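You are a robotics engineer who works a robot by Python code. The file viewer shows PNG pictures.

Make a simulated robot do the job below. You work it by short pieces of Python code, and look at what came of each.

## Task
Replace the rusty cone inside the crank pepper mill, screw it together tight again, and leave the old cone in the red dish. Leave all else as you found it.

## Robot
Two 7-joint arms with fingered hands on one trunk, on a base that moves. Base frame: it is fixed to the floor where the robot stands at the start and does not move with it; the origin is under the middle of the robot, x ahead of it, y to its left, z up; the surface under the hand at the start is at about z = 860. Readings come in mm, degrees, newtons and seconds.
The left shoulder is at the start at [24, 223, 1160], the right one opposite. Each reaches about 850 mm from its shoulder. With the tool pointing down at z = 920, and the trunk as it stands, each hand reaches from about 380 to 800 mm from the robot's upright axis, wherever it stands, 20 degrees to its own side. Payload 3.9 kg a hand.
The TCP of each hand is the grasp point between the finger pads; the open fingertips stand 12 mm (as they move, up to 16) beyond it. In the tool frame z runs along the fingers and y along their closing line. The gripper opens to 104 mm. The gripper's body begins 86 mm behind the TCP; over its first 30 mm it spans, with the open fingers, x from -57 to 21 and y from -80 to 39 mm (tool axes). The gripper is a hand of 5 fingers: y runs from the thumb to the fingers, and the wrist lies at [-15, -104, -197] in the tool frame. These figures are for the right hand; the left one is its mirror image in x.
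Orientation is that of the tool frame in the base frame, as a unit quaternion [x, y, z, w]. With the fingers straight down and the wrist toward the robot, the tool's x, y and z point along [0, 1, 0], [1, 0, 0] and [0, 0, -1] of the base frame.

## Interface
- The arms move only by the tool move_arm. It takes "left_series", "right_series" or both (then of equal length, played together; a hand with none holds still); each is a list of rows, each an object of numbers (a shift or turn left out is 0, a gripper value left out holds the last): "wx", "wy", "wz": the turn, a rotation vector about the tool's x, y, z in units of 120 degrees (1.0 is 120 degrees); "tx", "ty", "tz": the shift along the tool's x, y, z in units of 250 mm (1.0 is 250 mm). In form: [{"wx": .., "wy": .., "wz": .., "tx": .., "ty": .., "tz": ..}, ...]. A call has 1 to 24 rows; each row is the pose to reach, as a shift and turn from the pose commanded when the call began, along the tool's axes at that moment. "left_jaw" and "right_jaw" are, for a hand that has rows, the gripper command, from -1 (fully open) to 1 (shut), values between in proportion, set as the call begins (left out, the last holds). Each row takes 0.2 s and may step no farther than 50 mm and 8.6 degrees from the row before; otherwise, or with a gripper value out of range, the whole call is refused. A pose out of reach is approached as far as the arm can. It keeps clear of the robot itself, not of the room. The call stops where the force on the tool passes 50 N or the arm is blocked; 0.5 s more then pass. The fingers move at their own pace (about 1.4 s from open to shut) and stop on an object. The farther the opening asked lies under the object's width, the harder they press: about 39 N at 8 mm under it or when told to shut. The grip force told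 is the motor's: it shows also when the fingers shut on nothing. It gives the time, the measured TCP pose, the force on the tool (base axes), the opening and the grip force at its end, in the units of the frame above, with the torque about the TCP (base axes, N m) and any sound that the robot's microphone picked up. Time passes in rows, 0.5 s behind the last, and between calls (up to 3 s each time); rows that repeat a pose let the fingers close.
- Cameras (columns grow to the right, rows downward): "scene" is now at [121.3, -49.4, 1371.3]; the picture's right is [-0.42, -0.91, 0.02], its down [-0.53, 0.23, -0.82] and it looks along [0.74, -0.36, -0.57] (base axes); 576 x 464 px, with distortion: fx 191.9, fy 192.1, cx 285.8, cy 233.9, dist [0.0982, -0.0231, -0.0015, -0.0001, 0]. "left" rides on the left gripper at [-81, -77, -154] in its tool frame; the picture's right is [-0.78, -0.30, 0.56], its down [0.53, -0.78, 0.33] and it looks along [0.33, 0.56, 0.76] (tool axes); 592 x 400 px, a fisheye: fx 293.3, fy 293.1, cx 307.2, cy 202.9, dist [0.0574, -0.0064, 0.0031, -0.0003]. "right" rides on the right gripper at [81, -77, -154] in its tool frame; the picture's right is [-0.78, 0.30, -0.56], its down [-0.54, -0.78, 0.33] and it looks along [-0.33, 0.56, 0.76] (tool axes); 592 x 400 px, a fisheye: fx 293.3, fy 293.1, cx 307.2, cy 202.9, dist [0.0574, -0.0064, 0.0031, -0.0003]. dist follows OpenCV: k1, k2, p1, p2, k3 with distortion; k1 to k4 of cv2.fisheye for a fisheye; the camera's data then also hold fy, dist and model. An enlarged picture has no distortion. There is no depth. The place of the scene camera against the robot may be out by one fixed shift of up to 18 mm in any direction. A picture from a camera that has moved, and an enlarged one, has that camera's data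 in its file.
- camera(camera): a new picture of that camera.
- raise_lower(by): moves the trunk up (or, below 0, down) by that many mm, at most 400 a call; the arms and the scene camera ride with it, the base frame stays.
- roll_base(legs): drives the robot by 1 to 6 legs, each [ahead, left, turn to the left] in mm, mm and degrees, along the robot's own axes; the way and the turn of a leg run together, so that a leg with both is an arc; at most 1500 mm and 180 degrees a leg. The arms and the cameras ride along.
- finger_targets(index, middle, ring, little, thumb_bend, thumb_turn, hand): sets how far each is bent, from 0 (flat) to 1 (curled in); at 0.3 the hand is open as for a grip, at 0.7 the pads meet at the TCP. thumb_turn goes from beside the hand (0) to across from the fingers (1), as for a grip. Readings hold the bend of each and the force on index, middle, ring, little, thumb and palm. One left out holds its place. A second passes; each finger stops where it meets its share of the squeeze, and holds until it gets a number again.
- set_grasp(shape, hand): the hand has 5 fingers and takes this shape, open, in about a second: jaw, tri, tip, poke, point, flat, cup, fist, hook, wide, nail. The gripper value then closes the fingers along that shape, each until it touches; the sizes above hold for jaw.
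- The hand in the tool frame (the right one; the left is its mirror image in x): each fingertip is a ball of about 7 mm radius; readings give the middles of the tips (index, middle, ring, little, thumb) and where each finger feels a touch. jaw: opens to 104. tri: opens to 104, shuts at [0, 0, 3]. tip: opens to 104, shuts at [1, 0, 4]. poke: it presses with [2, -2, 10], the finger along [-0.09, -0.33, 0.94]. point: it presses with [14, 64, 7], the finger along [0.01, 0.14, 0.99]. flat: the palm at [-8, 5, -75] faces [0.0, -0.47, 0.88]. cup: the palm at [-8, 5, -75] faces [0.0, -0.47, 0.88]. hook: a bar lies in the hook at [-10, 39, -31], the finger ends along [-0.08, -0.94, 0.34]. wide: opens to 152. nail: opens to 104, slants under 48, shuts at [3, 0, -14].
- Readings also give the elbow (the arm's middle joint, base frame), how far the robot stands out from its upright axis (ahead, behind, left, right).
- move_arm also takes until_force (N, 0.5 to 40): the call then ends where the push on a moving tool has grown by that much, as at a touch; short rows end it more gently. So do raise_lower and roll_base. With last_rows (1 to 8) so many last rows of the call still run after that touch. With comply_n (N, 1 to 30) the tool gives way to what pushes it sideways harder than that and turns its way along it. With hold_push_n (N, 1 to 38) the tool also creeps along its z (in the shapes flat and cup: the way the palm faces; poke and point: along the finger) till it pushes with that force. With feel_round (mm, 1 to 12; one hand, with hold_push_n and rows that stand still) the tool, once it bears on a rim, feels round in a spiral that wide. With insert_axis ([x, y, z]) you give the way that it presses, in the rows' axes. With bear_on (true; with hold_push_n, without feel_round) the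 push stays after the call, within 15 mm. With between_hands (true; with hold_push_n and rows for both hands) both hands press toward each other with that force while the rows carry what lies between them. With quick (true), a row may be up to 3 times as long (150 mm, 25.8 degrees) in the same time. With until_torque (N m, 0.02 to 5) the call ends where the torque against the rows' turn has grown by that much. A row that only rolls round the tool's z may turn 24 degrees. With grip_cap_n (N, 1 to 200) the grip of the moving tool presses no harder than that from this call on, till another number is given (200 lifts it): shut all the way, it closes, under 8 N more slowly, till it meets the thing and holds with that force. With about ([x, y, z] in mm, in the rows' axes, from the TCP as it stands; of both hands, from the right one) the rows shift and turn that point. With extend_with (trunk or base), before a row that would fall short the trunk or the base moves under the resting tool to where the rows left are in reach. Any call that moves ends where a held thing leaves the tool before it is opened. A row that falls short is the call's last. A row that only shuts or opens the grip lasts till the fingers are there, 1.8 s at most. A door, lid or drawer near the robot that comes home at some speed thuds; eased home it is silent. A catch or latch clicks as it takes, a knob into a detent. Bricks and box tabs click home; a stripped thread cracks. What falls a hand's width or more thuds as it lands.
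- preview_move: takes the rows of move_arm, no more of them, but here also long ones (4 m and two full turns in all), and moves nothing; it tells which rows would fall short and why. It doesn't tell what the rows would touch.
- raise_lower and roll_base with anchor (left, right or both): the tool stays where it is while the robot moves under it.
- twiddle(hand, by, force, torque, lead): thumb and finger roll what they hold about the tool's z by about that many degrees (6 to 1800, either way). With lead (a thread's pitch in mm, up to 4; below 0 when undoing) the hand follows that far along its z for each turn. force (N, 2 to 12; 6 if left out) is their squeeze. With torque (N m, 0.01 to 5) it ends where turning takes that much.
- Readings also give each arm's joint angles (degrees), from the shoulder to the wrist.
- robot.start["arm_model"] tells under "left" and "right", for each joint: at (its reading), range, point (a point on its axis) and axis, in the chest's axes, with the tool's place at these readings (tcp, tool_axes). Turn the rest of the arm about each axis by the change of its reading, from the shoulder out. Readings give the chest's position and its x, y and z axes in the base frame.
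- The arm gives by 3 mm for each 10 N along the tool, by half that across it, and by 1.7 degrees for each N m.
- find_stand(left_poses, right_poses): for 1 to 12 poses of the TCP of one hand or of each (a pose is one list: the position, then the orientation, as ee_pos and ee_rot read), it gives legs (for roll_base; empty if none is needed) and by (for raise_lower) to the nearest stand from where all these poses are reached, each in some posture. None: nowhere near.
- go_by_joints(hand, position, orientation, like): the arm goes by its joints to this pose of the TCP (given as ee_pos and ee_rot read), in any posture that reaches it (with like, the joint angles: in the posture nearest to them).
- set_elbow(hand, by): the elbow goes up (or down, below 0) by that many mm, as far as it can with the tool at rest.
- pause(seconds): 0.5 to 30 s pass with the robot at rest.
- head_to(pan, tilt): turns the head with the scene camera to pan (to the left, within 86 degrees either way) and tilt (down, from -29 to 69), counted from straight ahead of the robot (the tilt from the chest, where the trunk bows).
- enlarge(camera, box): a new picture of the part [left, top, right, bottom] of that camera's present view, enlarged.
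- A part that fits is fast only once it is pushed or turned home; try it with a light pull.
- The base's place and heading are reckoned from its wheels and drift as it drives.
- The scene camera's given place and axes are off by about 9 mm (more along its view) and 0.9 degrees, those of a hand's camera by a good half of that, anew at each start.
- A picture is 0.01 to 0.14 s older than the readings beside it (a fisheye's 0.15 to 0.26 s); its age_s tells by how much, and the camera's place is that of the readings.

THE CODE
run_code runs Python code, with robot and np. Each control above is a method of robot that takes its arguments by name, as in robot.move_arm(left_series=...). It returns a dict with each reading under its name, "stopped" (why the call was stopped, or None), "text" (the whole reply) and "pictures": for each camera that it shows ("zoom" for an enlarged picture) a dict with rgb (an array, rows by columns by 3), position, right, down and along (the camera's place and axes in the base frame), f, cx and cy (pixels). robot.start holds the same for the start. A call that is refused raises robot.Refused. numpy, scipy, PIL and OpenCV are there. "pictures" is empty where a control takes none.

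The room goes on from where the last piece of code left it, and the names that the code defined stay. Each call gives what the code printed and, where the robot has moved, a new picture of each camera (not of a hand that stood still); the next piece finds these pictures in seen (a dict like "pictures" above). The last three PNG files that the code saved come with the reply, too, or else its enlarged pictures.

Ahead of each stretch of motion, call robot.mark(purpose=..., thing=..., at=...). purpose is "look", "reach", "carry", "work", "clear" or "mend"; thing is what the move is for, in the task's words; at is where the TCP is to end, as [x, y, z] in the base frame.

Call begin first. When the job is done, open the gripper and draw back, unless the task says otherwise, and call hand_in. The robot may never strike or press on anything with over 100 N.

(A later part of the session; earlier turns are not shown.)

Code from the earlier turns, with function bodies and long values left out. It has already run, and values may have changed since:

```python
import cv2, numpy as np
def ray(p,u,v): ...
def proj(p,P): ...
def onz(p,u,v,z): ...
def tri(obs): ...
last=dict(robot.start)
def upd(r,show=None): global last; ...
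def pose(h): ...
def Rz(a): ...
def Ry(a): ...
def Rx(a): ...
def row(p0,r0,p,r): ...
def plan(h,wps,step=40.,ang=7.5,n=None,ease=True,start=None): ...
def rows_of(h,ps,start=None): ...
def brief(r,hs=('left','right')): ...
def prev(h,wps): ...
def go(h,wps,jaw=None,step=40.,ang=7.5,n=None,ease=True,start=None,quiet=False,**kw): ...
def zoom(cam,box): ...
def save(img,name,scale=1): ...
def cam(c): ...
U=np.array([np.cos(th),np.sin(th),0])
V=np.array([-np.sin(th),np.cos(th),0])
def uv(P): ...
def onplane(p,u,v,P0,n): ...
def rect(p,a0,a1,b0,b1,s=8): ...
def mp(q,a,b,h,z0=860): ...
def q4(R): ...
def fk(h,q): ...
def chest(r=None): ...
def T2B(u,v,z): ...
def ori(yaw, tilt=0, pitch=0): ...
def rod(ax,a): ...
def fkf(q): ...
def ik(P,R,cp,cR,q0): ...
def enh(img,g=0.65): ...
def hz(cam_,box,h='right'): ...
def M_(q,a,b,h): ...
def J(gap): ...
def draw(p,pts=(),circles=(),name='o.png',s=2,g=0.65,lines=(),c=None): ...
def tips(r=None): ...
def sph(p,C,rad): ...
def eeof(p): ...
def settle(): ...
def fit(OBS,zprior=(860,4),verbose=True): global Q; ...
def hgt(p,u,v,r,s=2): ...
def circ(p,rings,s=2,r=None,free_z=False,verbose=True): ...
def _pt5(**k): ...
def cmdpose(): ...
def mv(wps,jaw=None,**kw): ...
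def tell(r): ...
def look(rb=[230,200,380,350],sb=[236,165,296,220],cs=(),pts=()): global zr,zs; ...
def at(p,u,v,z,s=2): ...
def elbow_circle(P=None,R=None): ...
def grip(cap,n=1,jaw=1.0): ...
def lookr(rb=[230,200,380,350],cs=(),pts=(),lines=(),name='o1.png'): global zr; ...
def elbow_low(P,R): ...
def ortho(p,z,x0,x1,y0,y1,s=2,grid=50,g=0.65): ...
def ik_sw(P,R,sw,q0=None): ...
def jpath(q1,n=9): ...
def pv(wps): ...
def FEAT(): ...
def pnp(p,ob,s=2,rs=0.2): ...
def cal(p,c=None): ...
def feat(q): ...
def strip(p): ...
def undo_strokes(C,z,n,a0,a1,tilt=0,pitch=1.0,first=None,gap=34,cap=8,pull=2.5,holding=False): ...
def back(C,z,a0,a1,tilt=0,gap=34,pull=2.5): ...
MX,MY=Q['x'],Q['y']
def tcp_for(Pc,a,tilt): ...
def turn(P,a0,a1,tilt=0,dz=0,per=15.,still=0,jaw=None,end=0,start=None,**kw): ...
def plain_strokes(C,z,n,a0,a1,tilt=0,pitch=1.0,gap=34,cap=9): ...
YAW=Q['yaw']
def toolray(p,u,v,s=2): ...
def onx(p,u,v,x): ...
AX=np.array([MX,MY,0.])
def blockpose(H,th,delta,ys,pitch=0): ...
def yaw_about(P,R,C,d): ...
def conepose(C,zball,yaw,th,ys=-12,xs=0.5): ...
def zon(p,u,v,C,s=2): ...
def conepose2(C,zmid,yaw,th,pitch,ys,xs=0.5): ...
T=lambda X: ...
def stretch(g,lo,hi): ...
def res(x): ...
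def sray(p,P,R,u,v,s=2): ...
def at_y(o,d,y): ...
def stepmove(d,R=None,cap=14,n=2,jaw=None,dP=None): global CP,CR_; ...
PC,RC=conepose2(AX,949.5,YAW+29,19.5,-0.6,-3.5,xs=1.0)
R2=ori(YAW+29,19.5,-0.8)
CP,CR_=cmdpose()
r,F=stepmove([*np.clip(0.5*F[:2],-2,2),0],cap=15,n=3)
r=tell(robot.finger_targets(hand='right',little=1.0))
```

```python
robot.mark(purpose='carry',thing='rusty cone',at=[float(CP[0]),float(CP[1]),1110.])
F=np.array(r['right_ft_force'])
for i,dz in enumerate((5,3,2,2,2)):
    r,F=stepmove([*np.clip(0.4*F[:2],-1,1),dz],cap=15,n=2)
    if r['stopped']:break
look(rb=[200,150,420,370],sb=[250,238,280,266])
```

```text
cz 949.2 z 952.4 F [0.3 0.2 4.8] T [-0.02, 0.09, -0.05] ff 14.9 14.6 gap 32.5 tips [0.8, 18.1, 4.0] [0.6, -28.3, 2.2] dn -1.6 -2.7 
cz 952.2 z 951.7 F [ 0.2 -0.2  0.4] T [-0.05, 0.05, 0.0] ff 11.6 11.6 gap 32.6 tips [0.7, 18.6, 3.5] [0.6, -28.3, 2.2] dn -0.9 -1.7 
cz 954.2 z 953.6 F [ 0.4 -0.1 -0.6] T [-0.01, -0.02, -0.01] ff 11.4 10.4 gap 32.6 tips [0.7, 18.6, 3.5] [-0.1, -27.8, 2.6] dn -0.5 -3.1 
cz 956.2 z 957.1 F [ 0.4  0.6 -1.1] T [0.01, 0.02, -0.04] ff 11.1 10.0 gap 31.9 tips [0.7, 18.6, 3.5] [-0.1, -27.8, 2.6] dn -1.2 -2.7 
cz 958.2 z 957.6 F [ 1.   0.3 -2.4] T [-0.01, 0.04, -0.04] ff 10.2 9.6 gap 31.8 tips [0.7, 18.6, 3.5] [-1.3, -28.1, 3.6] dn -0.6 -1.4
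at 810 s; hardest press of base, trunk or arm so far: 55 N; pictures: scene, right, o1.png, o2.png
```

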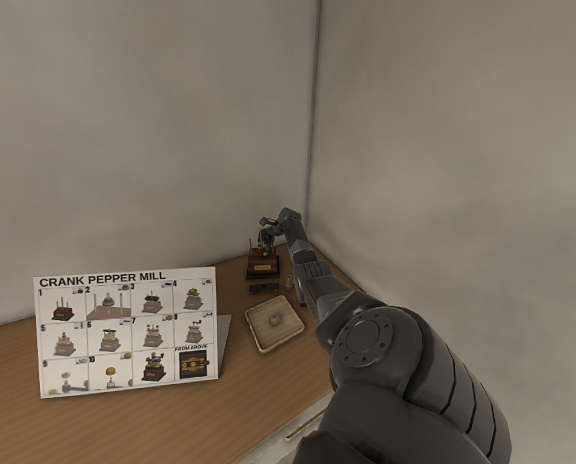

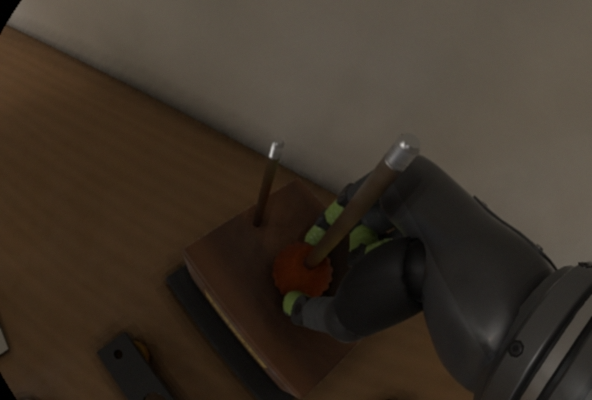

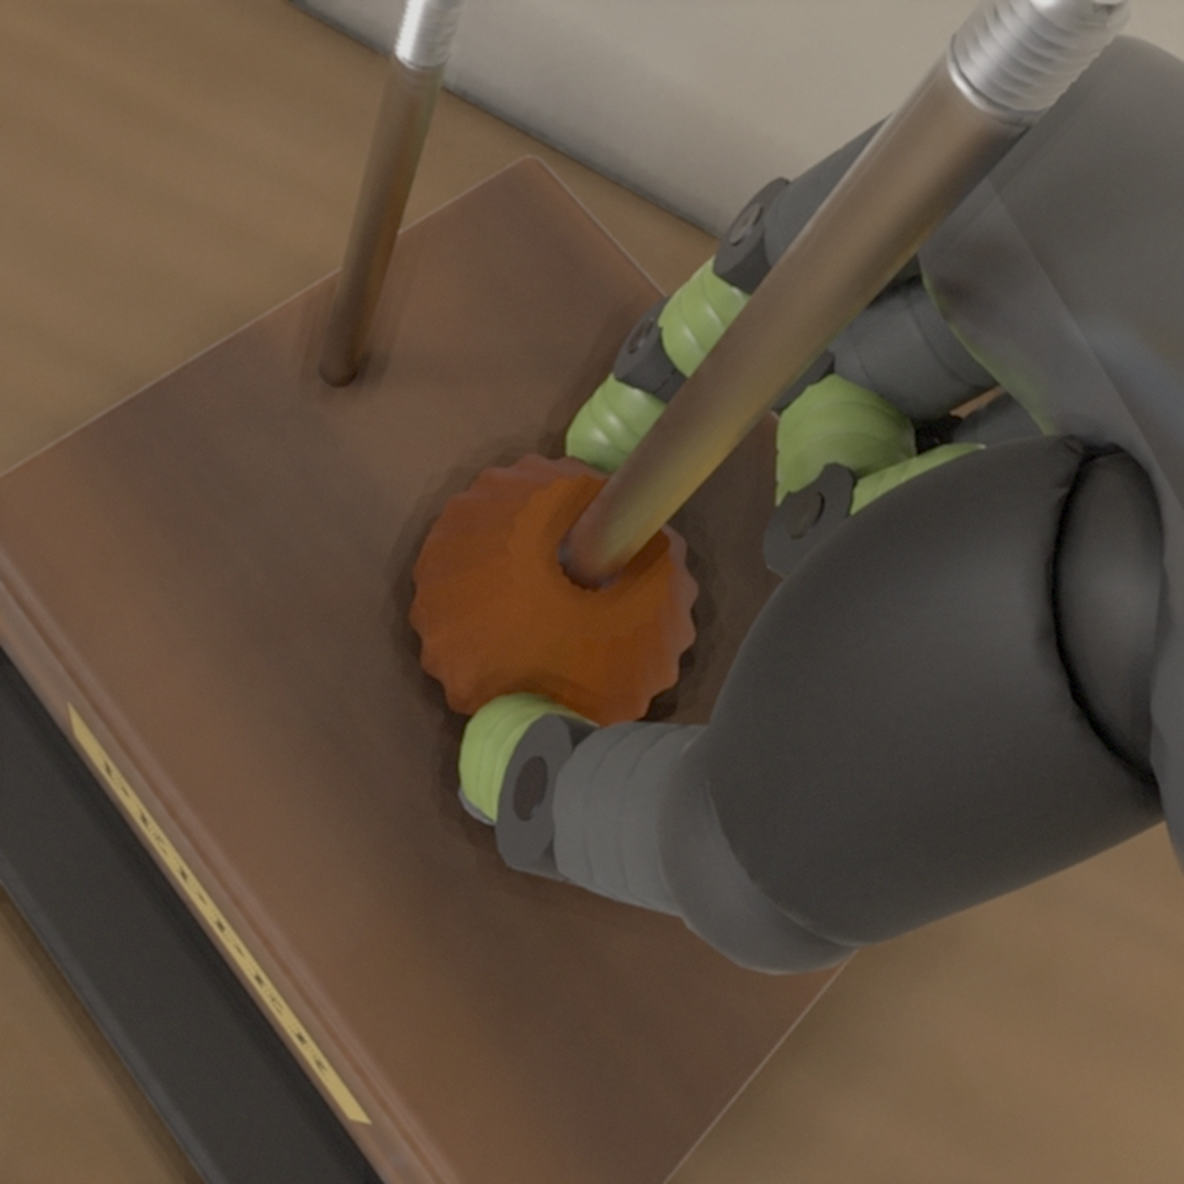

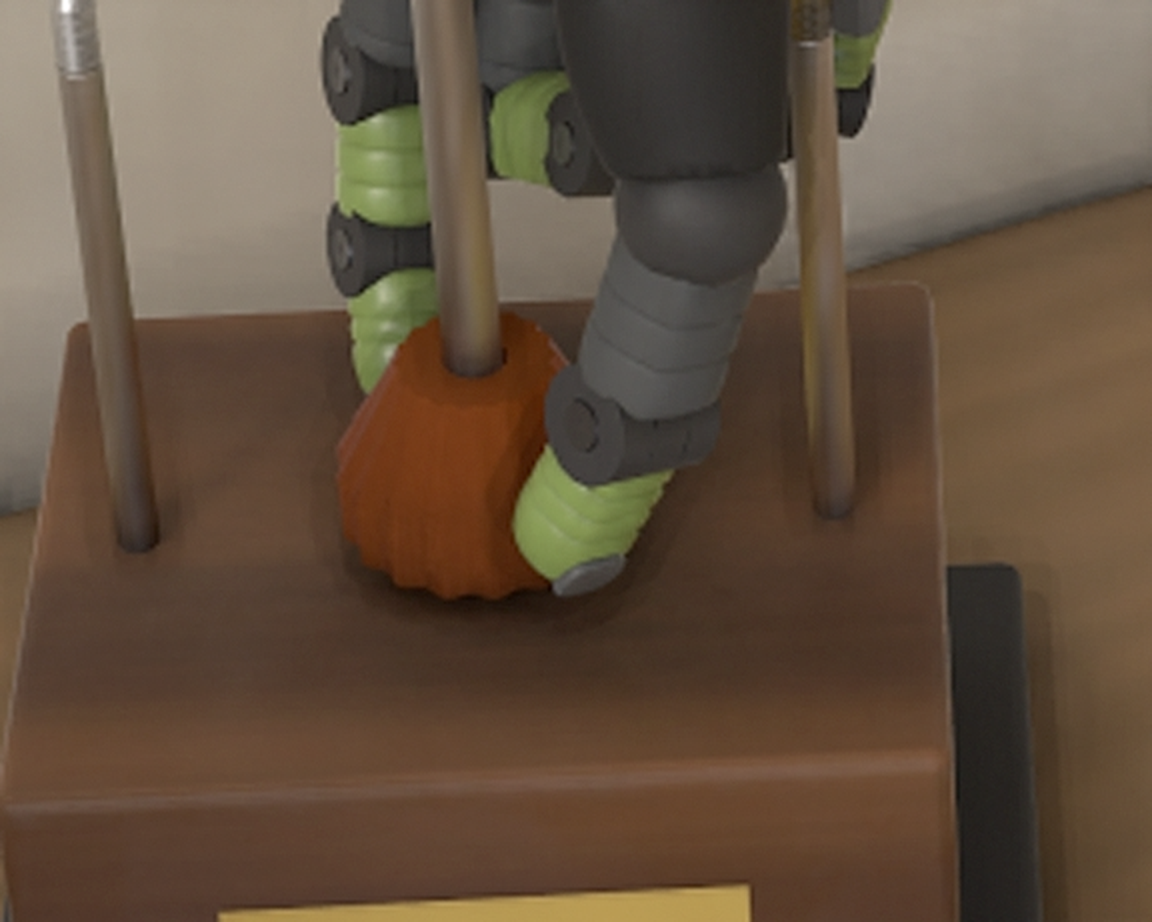

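```python
import inspect
look(rb=[200,150,420,370],sb=[245,225,290,275])
print(last['text'])
```

```text
time: 809.8
left_ee_pos: [284.5, 426.7, 1162.2]
left_ee_rot: [0.577, 0.816, -0.002, 0.0]
left_ft_force: [0.2, 0.0, -0.2]
left_wrist_torque: [-0.01, 0.03, -0.01]
left_finger_gap: 103.7
left_grasp_force: 0.1
left_shape: jaw
left_bend: [0.3, 0.3, 0.3, 0.3, 0.3, 0.97]
left_finger forces: [0.0, 0.0, 0.0, 0.0, 0.0, 0.1]
left_fingertips: [[-7.0, 57.3, 3.0], [11.2, 58.1, 3.5], [27.0, 60.4, -0.9], [43.6, 57.1, -19.8], [0.5, -59.4, 1.8]]
left_joint angles: [71.8, 26.7, -49.1, 103.7, 58.0, -93.5, 30.5]
left_elbow: [-70.3, 466.3, 1189.4]
right_ee_pos: [837.4, -39.6, 957.6]
right_ee_rot: [0.548, 0.819, 0.089, -0.146]
right_ft_force: [1.0, 0.3, -2.4]
right_wrist_torque: [-0.01, 0.04, -0.04]
right_finger_gap: 31.8
right_grasp_force: 9.6
right_shape: fingers
right_bend: [0.6, 1.0, 1.0, 1.0, 0.56, 1.0]
right_finger forces: [10.2, 0.1, 0.0, 0.0, 9.6, 0.0]
right_fingertips: [[0.7, 18.6, 3.5], [-8.3, -2.1, -59.2], [-25.0, -5.1, -64.5], [-36.0, -9.2, -67.0], [-1.3, -28.1, 3.6]]
right_touch: [[0.4, 14.7, 4.1], -, -, -, [-0.5, -21.4, 5.3]]
right_joint angles: [41.9, 42.6, 30.8, 43.2, 35.4, -72.0, -18.3]
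right_elbow: [472.2, -151.2, 1107.6]
right joints allow a turn about the tool's z of: [80.0, -20.0]
trunk travel left (down, up): [-387.0, 4.0]
robot x, y, heading: [11.0, 9.6, 49.4]
stands out: [578.0, 303.0, 430.0, 749.0]
chest position: [-7.9, -15.0, 1272.5]
chest axes: [[0.6503, 0.7596, -0.0022], [-0.7596, 0.6503, 0.0023], [0.0032, 0.0002, 1.0]]
head pan, tilt: [-60.1, 32.0]
hardest press of base, trunk or arm so far: 55 N
stops so far: 1
at 810 s; hardest press of base, trunk or arm so far: 55 N; pictures: o1.png, o2.png
```

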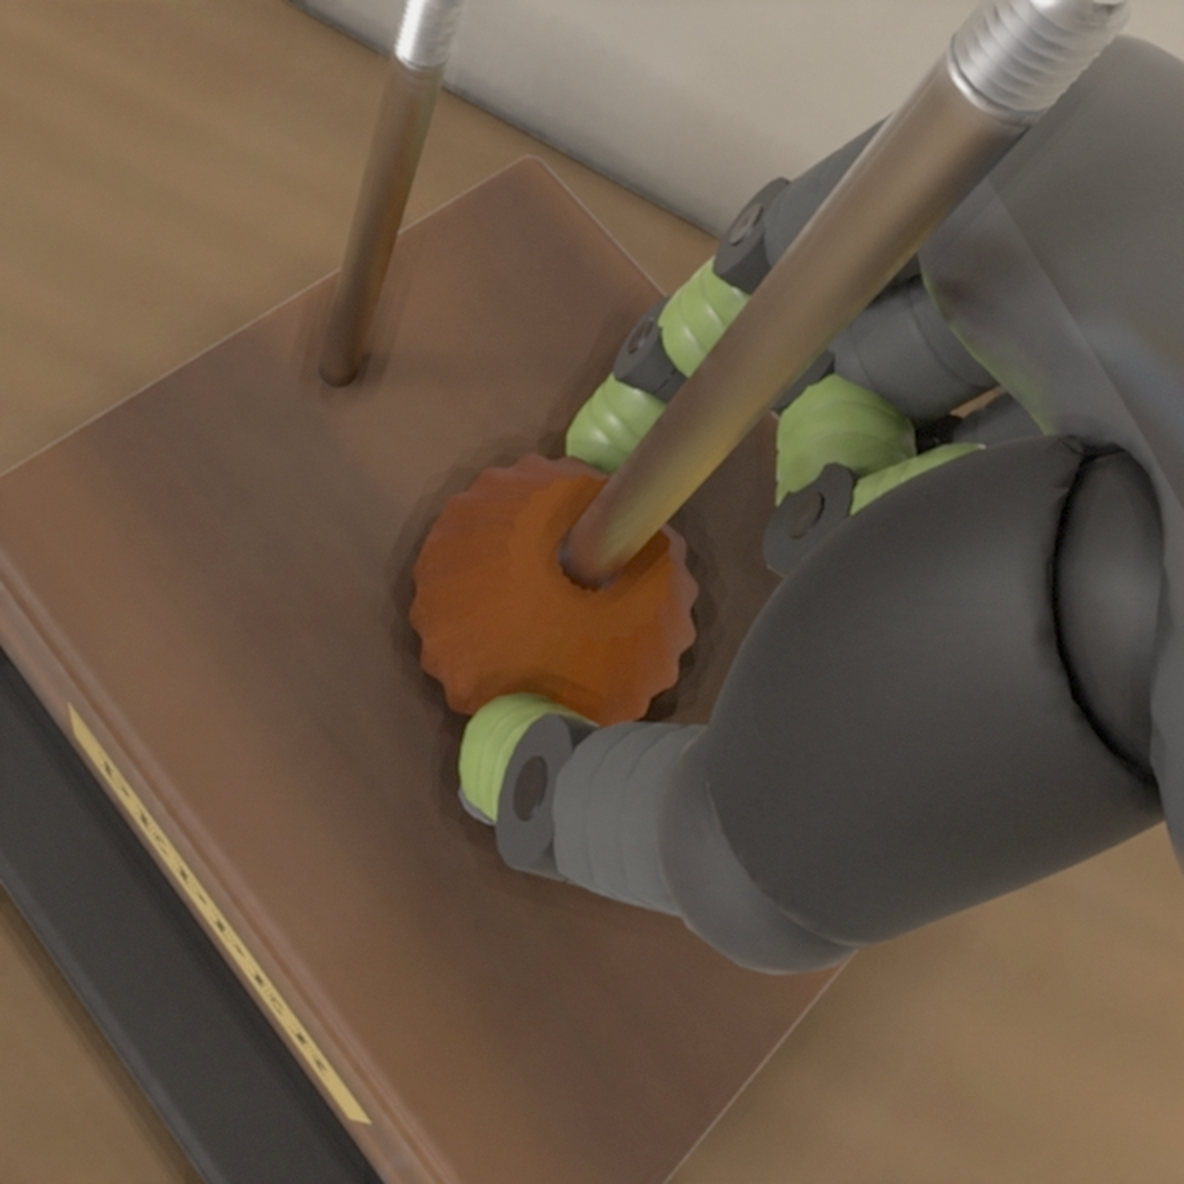

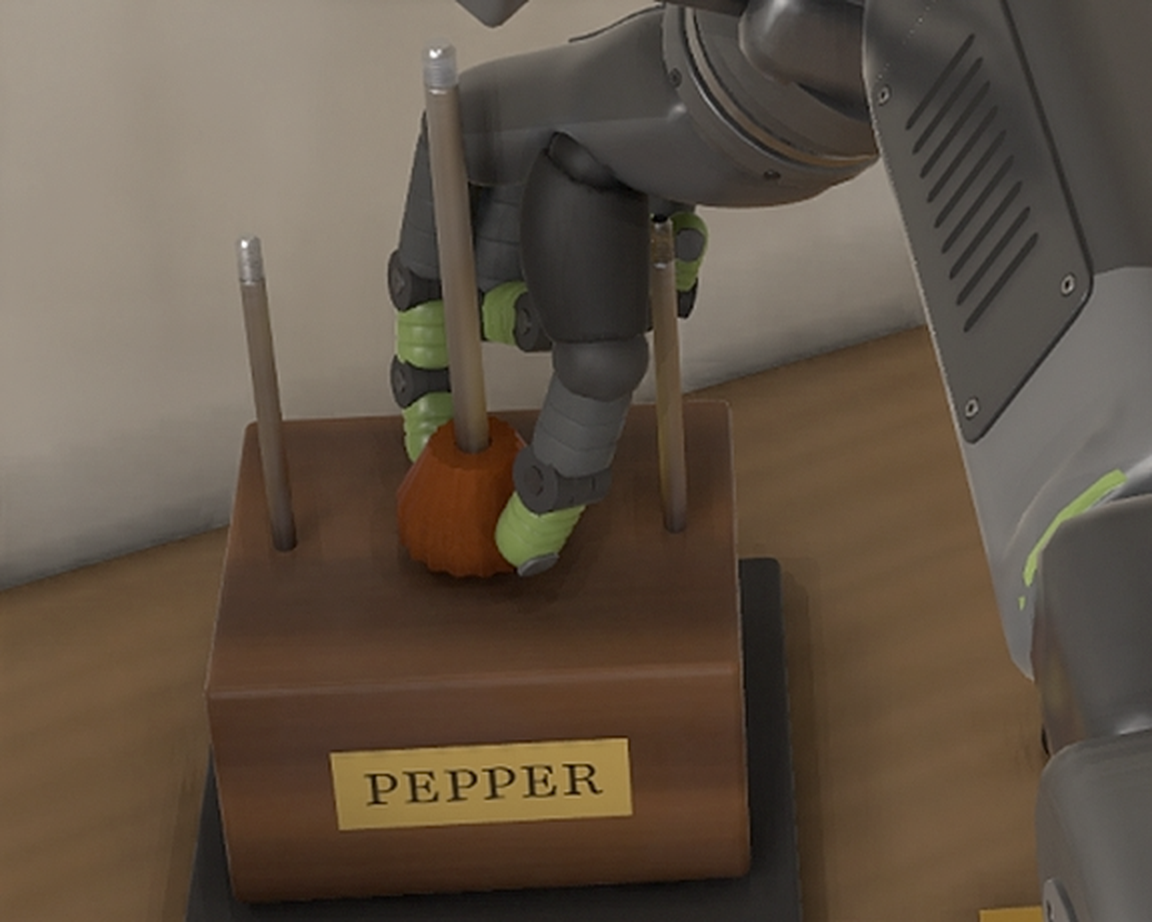

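```python
robot.mark(purpose="carry", thing="old rusty cone", at=[837,-40,1110])
z_prev=zr
r,F=stepmove([0.3,0,3],n=2,cap=14)
r,F=stepmove([0,0,4],n=2,cap=14)
look(rb=[200,150,420,370],sb=[245,225,290,275])
```

```text
cz 961.2 z 962.3 F [-0.5 -0.7  2.3] T [0.03, 0.02, 0.01] ff 7.6 8.0 gap 22.5 tips [2.0, 13.8, 3.0] [-0.1, -24.1, 3.8] dn -2.5 -2.2 
cz 965.2 z 965.3 F [-0.5  0.3  0. ] T [-0.03, 0.0, 0.0] ff 5.5 5.8 gap 19.9 tips [2.2, 13.1, 3.6] [-0.1, -22.5, 3.7] dn -1.8 -1.2
at 811 s; hardest press of base, trunk or arm so far: 55 N; pictures: scene, right, o1.png, o2.png
```

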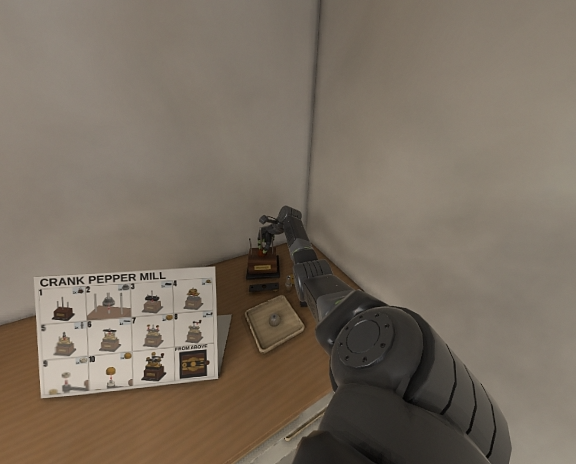

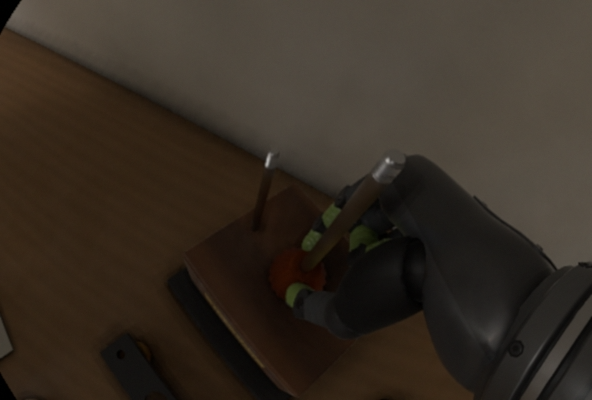

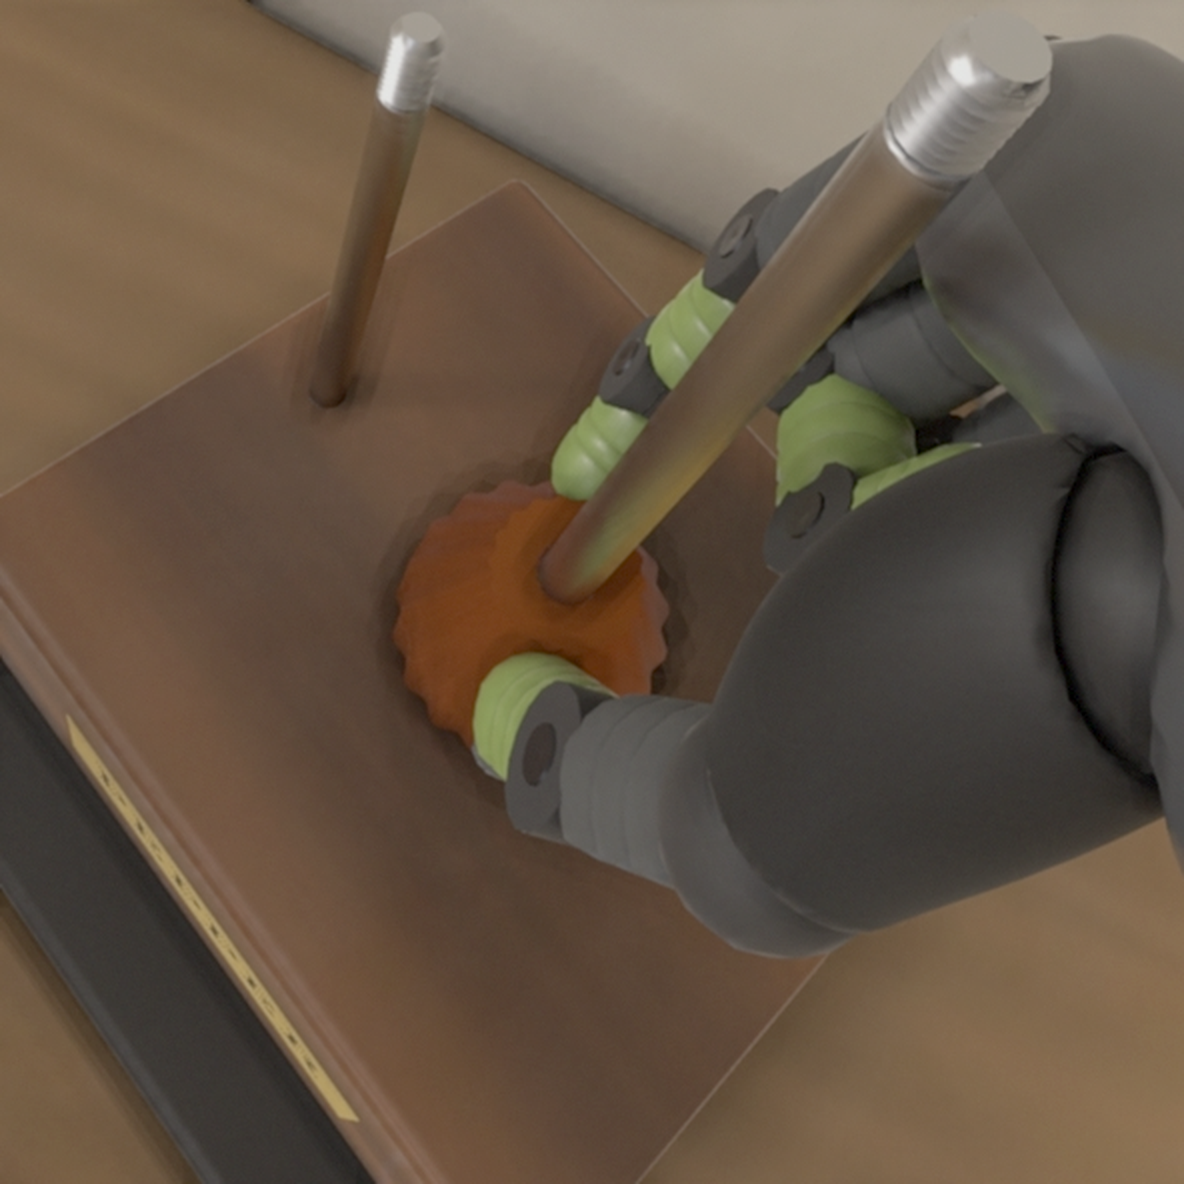

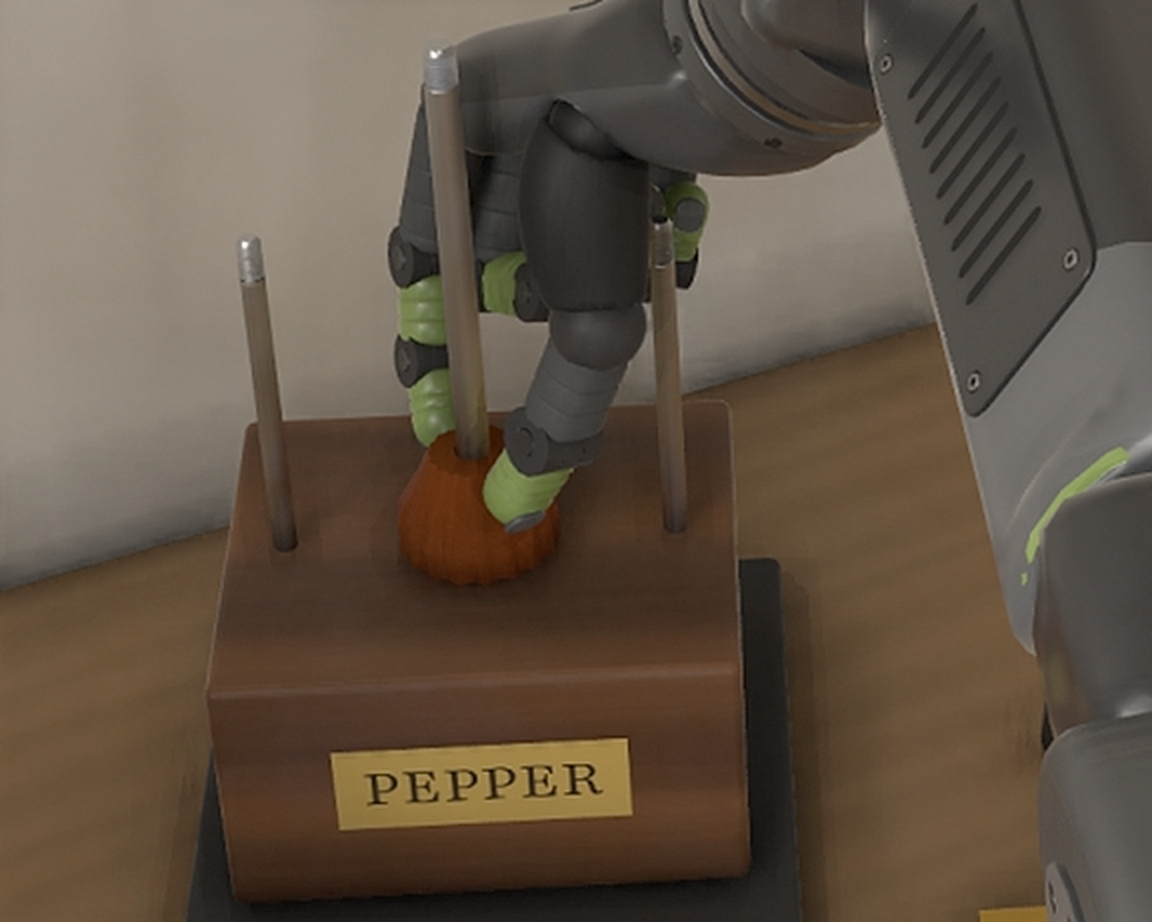

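```python
np.set_printoptions(precision=1,suppress=True)
C0=np.array([MX,MY])
for T in (55,65,72):
  for D in (-20,-28):
    P,R=conepose2(C0,948,YAW+D,T,0,-4,1)
    print(T,D,P, 'wrist',P+R.apply([-15,-104,-197]),'cam',P+R.apply([81,-77,-154]))
    up=CP+[0,0,135]
    wps=[(up,CR_),(P+[0,0,150],R),(P,R)]
    rr=robot.preview_move(right_series=rows_of('right',wps,(CP,CR_)))
    print(rr['text'][:900])
```

```text
55 -20 [833.4 -42.7 949.1] wrist [ 664.  -147.7 1049.8] cam [ 728.8  -79.2 1103.8]
every row is in reach
right fingertips at the last pose, as now bent (base frame): [[846.0, -45.0, 949.0], [808.0, -89.0, 977.0], [798.0, -101.0, 966.0], [791.0, -106.0, 958.0], [815.0, -31.0, 948.0]]
55 -28 [832.7 -43.  949.1] wrist [ 650.4 -123.3 1049.8] cam [ 724.   -64.5 1103.8]
every row is in reach
right fingertips at the last pose, as now bent (base frame): [[845.0, -48.0, 949.0], [801.0, -85.0, 977.0], [790.0, -96.0, 966.0], [782.0, -100.0, 958.0], [816.0, -28.0, 948.0]]
65 -20 [833.4 -42.8 948.5] wrist [ 657.2 -161.1 1018.2] cam [ 717.2 -102.2 1087. ]
every row is in reach
right fingertips at the last pose, as now bent (base frame): [[846.0, -46.0, 949.0], [806.0, -93.0, 966.0], [797.0, -103.0, 954.0], [791.0, -107.0, 944.0], [815.0, -31.0, 947.0]]
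65 -28 [832.7 -43.1 948.5] wrist [ 641.8 -135.7 1018.2] cam [ 709.3  -85.7 1087. ]
every row is in reach
right fingertips at the last pose, as now bent (base frame): [[845.0, -48.0, 949.0], [798.0, -89.0, 966.0], [789.0, -97.0, 954.0], [782.0, -100.0, 944.0], [816.0, -28.0, 947.0]]
72 -20 [833.3 -42.9 948.1] wrist [ 654.  -167.5  994.7] cam [ 709.9 -116.6 1072.7]
every row is in reach
right fingertips at the last pose, as now bent (base frame): [[846.0, -46.0, 949.0], [805.0, -94.0, 959.0], [797.0, -103.0, 945.0], [791.0, -106.0, 935.0], [815.0, -31.0, 947.0]]
72 -28 [832.6 -43.1 948.1] wrist [ 637.7 -141.5  994.7] cam [ 700.1  -99.  1072.7]
every row is in reach
right fingertips at the last pose, as now bent (base frame): [[845.0, -48.0, 949.0], [797.0, -90.0, 959.0], [789.0, -97.0, 945.0], [782.0, -100.0, 935.0], [816.0, -28.0, 947.0]]
at 811 s; hardest press of base, trunk or arm so far: 55 N; pictures: scene
```

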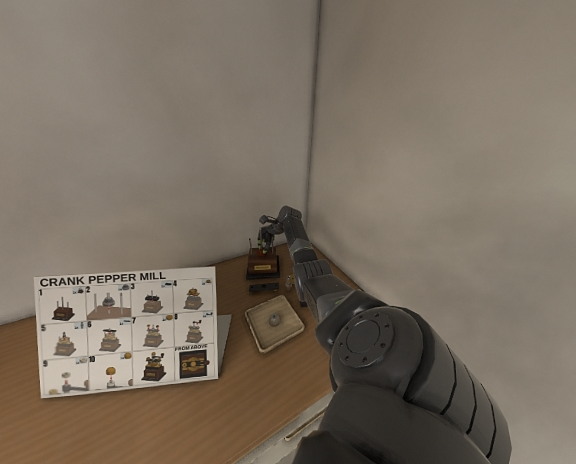

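```python
for T in (55,65,72):
  for D in (-15,-25):
    P,R=conepose2(C0,948,YAW+D,T,0,-4,1)
    print(T,D,elbow_low(P,R),elbow_low(P+[0,0,150],R))
print(U if 'U' in globals() else None,V, uv(np.array([448,-270,889.])), uv(np.array([542,-50,877.])))
am=robot.start['arm_model']['right'];print(am)
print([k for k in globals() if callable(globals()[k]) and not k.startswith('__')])
```

```text
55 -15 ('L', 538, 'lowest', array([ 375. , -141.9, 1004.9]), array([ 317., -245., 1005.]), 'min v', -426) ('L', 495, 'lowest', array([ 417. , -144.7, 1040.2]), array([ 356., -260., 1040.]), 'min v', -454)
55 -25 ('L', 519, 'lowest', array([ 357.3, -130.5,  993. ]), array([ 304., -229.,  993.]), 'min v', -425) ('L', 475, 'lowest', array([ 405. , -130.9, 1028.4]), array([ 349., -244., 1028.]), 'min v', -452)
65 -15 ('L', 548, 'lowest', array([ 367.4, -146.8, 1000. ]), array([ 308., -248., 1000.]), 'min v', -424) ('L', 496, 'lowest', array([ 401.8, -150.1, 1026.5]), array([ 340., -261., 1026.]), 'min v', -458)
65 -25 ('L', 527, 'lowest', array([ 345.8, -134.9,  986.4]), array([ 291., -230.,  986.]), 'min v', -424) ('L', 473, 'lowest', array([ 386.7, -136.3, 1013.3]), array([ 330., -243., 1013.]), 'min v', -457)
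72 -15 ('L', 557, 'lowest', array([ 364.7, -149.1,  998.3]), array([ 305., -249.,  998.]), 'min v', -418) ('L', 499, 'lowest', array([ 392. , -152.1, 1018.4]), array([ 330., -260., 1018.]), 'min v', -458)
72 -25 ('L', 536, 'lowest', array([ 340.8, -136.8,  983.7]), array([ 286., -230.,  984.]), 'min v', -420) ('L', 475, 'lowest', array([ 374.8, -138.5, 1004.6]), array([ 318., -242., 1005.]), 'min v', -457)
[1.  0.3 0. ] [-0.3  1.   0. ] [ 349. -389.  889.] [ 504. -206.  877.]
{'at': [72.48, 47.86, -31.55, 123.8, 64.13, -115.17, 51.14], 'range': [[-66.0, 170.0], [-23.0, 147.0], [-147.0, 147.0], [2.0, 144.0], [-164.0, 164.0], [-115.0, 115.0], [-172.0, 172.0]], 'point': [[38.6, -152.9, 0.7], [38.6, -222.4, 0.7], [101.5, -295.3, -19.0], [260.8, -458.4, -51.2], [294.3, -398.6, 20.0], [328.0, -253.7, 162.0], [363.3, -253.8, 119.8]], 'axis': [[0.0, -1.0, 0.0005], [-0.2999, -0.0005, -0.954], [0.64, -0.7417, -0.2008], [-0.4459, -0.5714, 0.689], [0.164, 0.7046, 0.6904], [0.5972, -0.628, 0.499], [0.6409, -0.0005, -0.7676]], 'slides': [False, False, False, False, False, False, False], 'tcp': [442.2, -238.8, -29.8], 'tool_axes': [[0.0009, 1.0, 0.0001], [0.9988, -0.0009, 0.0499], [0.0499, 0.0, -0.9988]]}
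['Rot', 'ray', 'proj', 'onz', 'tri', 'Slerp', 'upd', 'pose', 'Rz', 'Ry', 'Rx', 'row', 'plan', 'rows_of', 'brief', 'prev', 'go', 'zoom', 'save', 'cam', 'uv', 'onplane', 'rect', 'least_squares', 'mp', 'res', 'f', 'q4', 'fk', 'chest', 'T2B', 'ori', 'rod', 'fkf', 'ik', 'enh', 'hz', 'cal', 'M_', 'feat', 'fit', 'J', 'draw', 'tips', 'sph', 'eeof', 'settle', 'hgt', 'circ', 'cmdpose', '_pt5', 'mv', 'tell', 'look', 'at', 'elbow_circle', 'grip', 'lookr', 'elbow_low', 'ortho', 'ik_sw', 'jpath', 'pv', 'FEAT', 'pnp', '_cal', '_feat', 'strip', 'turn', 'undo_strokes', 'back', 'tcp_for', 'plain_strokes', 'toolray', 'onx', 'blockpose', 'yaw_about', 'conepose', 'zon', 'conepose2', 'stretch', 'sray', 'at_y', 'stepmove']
at 811 s; hardest press of base, trunk or arm so far: 55 N; pictures: none, as the robot has not moved
```

```python
robot.mark(purpose="mend", thing="old rusty cone (side-on pinch after it slipped)", at=[826,-55,1105])
r=upd(robot.finger_targets(hand='right',index=0.54,thumb_bend=0.475,thumb_turn=1.0))
print(r['right_fingertips'],r['right_bend'],r['right_ft_force'])
TS,DS,YS=66,-24,-5
Pg,Rg=conepose2(C0,948,YAW+DS,TS,0,YS,1)
eh=Rz(YAW+DS).apply([0,1,0])
P0,R0_=cmdpose()
Pu=Pg+[0,0,157]-15*eh
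r=mv([(P0+[0,0,85],R0_),(Pu,Rg)],step=30,ang=7.5)
r=tell(robot.finger_targets(hand='right',middle=0,ring=0,little=0))
print(r['right_fingertips'],r['right_bend'],r['right_joint angles'],r['right_elbow'])
zs=hz('scene',[215,160,335,300]);draw(zs,[],[],'o2.png',g=0.8)
```

```text
[[4.8, 28.5, 2.3], [-8.3, -2.1, -59.2], [-25.0, -5.1, -64.5], [-36.0, -9.2, -67.0], [0.2, -37.1, 2.8]] [0.55, 1.0, 1.0, 1.0, 0.5, 1.0] [-0.2, -0.6, 0.4]
t 815.6 stopped: None
right pos [826.0, -56.1, 1107.4] y [0.86, -0.51, -0.002] z [0.465, 0.785, -0.409] F [-0.4, -0.2, -0.3] T [0.01, 0.02, -0.01] gap 51.2 grip 0.1 ff [0.0, 0.1, 0.0, 0.1, 0.0, 0.0]
   joints [34.0, 18.5, 58.6, 92.0, 20.3, -65.7, 36.7] elbow [390.5, -70.4, 1025.9]
   settled [ 826.9  -57.9 1105.9] elbow uv [ 353. -181. 1026.] tips [5.4, 27.8, 2.3] [0.2, -37.1, 2.8]
    ["right joints allow a turn about the tool's z of: [140.0, -120.0]", 'hardest press of base, trunk or arm so far: 55 N', 'stops so far: 1']
t 816.9 stopped: None
right pos [825.9, -55.9, 1107.2] y [0.862, -0.508, 0.001] z [0.464, 0.785, -0.41] F [0.0, 0.9, 0.1] T [0.02, 0.01, 0.0] gap 51.2 grip 0.1 ff [0.0, 0.0, 0.0, 0.0, 0.1, 0.0]
   joints [34.0, 18.5, 58.6, 92.0, 20.4, -65.7, 36.6] elbow [390.5, -70.4, 1025.9]
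   settled [ 826.8  -57.7 1105.8] tips [5.4, 27.8, 2.3] [0.2, -37.1, 2.8]
    ['hardest press of base, trunk or arm so far: 55 N', 'stops so far: 1']
[[5.4, 27.8, 2.3], [-9.2, -1.1, -43.2], [-26.8, -5.9, -50.9], [-39.4, -9.0, -53.0], [0.2, -37.1, 2.8]] [0.54, 0.9, 0.92, 0.9, 0.49, 1.0] [34.0, 18.5, 58.6, 92.0, 20.4, -65.7, 36.6] [390.5, -70.4, 1025.9]
at 817 s; hardest press of base, trunk or arm so far: 55 N; pictures: scene, right, o2.png
```

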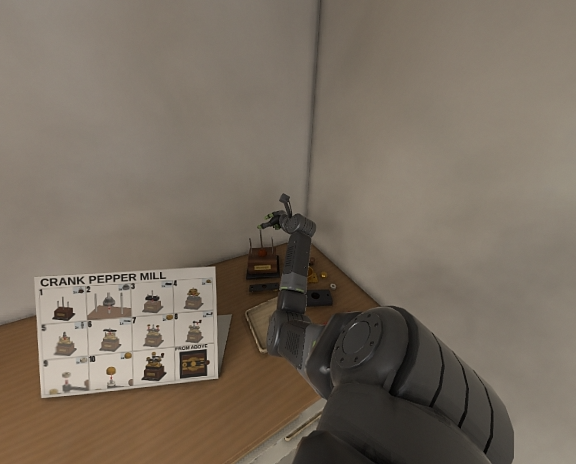

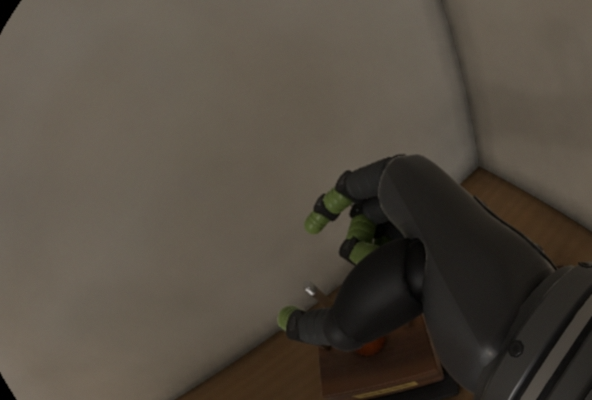

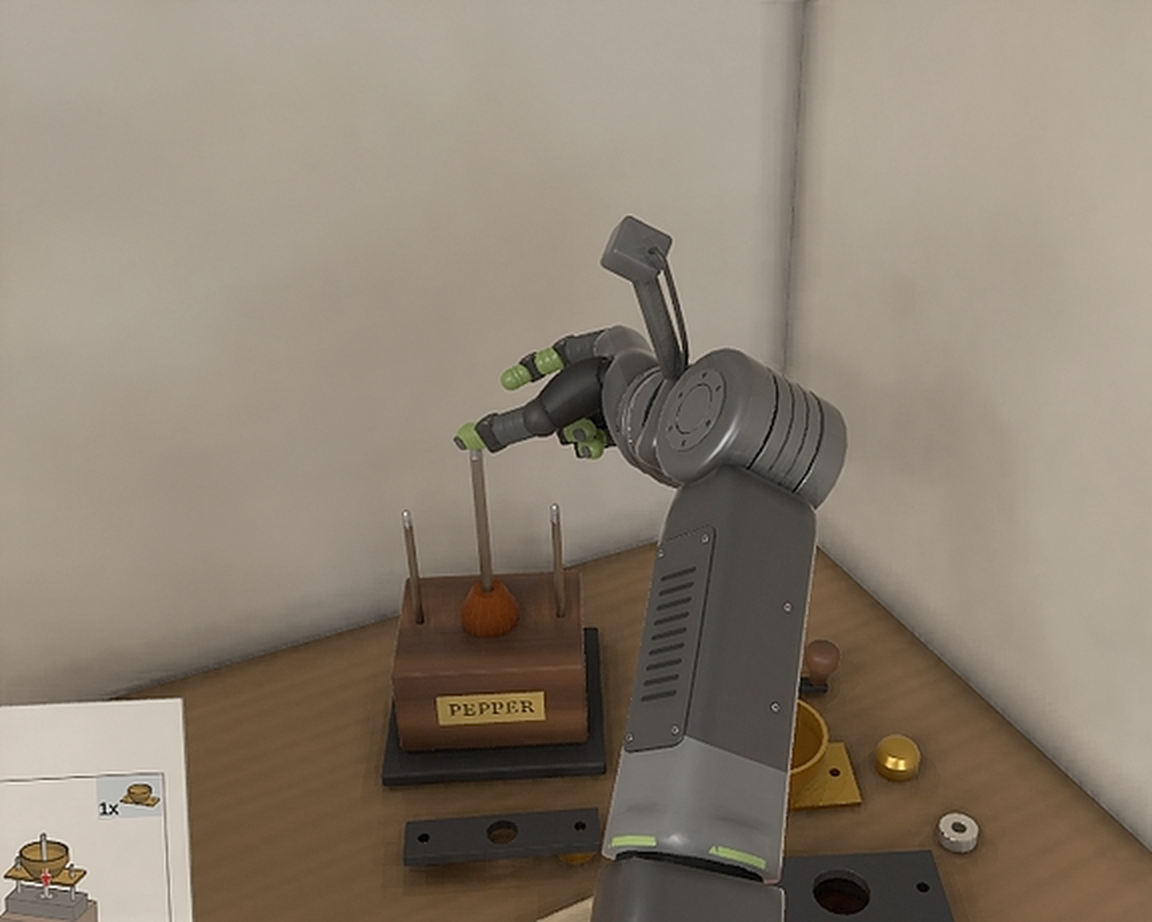

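```python
r=upd(robot.pause(seconds=1.0))
print(r['time'],r['right_fingertips'],r['right_bend'],r['right_finger forces'])
zs=hz('scene',[215,160,335,300]);draw(zs,[],[],'o2.png',g=0.8)
```

```text
817.9 [[5.6, 28.6, 4.3], [-10.4, 7.9, -27.5], [-27.3, 1.1, -33.5], [-37.8, -1.3, -40.3], [0.2, -37.1, 2.8]] [0.54, 0.8, 0.82, 0.82, 0.49, 1.0] [0.0, 0.0, 0.0, 0.1, 0.0, 0.0]
at 818 s; hardest press of base, trunk or arm so far: 55 N; pictures: scene, o2.png
```

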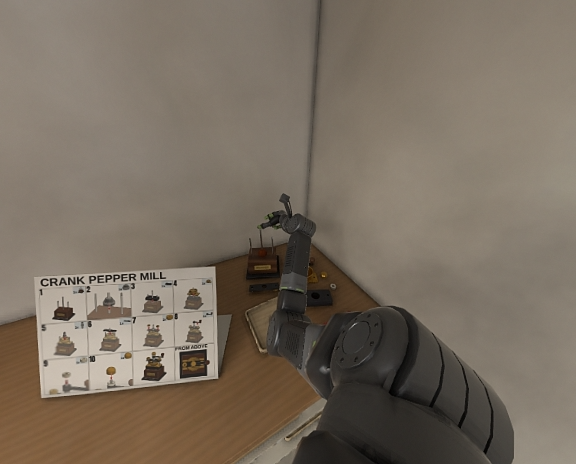

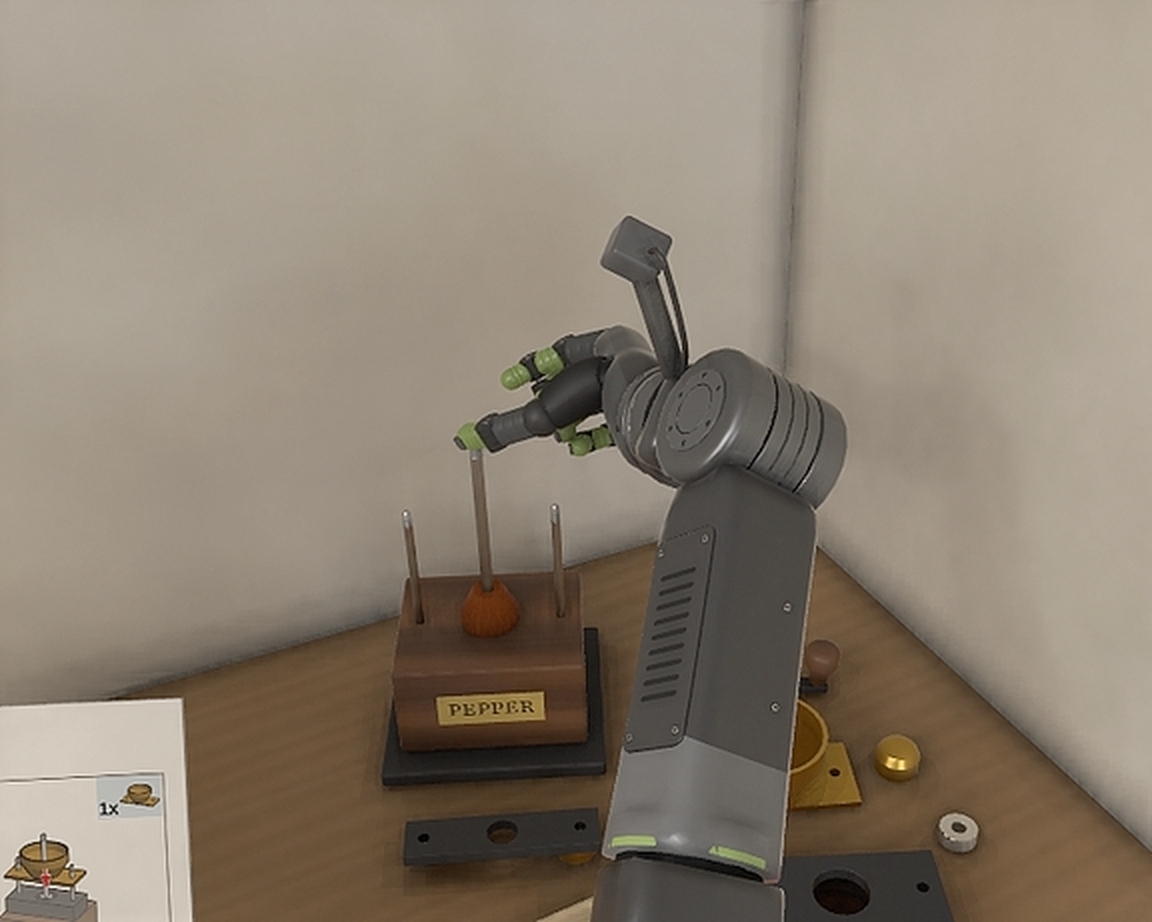

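```python
FP=[]
for i in range(4):
    r=upd(robot.pause(seconds=2.0))
    FP.append((r['right_bend'],r['right_fingertips']))
    print(r['time'],r['right_fingertips'],r['right_bend'],r['right_finger forces'])
    if max(r['right_bend'][1:4])<0.03: break
zs=hz('scene',[215,160,335,300]);draw(zs,[],[],'o2.png',g=0.8)
zr=hz('right',[230,120,530,400]);draw(zr,[],[],'o1.png')
```

```text
819.9 [[5.5, 28.0, 2.5], [-9.6, 45.9, -8.5], [-27.5, 35.2, -12.9], [-42.7, 31.0, -23.5], [0.2, -37.1, 2.8]] [0.54, 0.43, 0.53, 0.56, 0.5, 1.0] [0.0, 0.1, 0.0, 0.0, 0.0, 0.0]
821.9 [[5.5, 28.0, 2.5], [-11.0, 74.1, -6.9], [-30.0, 65.2, -11.6], [-47.5, 57.1, -27.2], [0.2, -37.1, 2.8]] [0.54, 0.22, 0.27, 0.32, 0.5, 0.99] [0.0, 0.1, 0.1, 0.1, 0.0, 0.0]
823.9 [[5.5, 28.0, 2.5], [-11.1, 93.6, -10.3], [-31.2, 81.2, -13.4], [-53.0, 74.5, -35.5], [0.2, -37.1, 2.8]] [0.54, 0.1, 0.15, 0.03, 0.4, 0.99] [0.0, 0.1, 0.0, 0.0, 0.0, 0.0]
825.9 [[5.5, 28.0, 2.5], [-10.8, 106.4, -18.8], [-32.8, 94.9, -21.8], [-53.4, 75.2, -37.0], [-3.0, -55.9, 1.9]] [0.54, 0.0, 0.03, 0.0, 0.33, 1.0] [0.0, 0.1, 0.0, 0.0, 0.0, 0.0]
at 826 s; hardest press of base, trunk or arm so far: 55 N; pictures: scene, right, o2.png, o1.png
```

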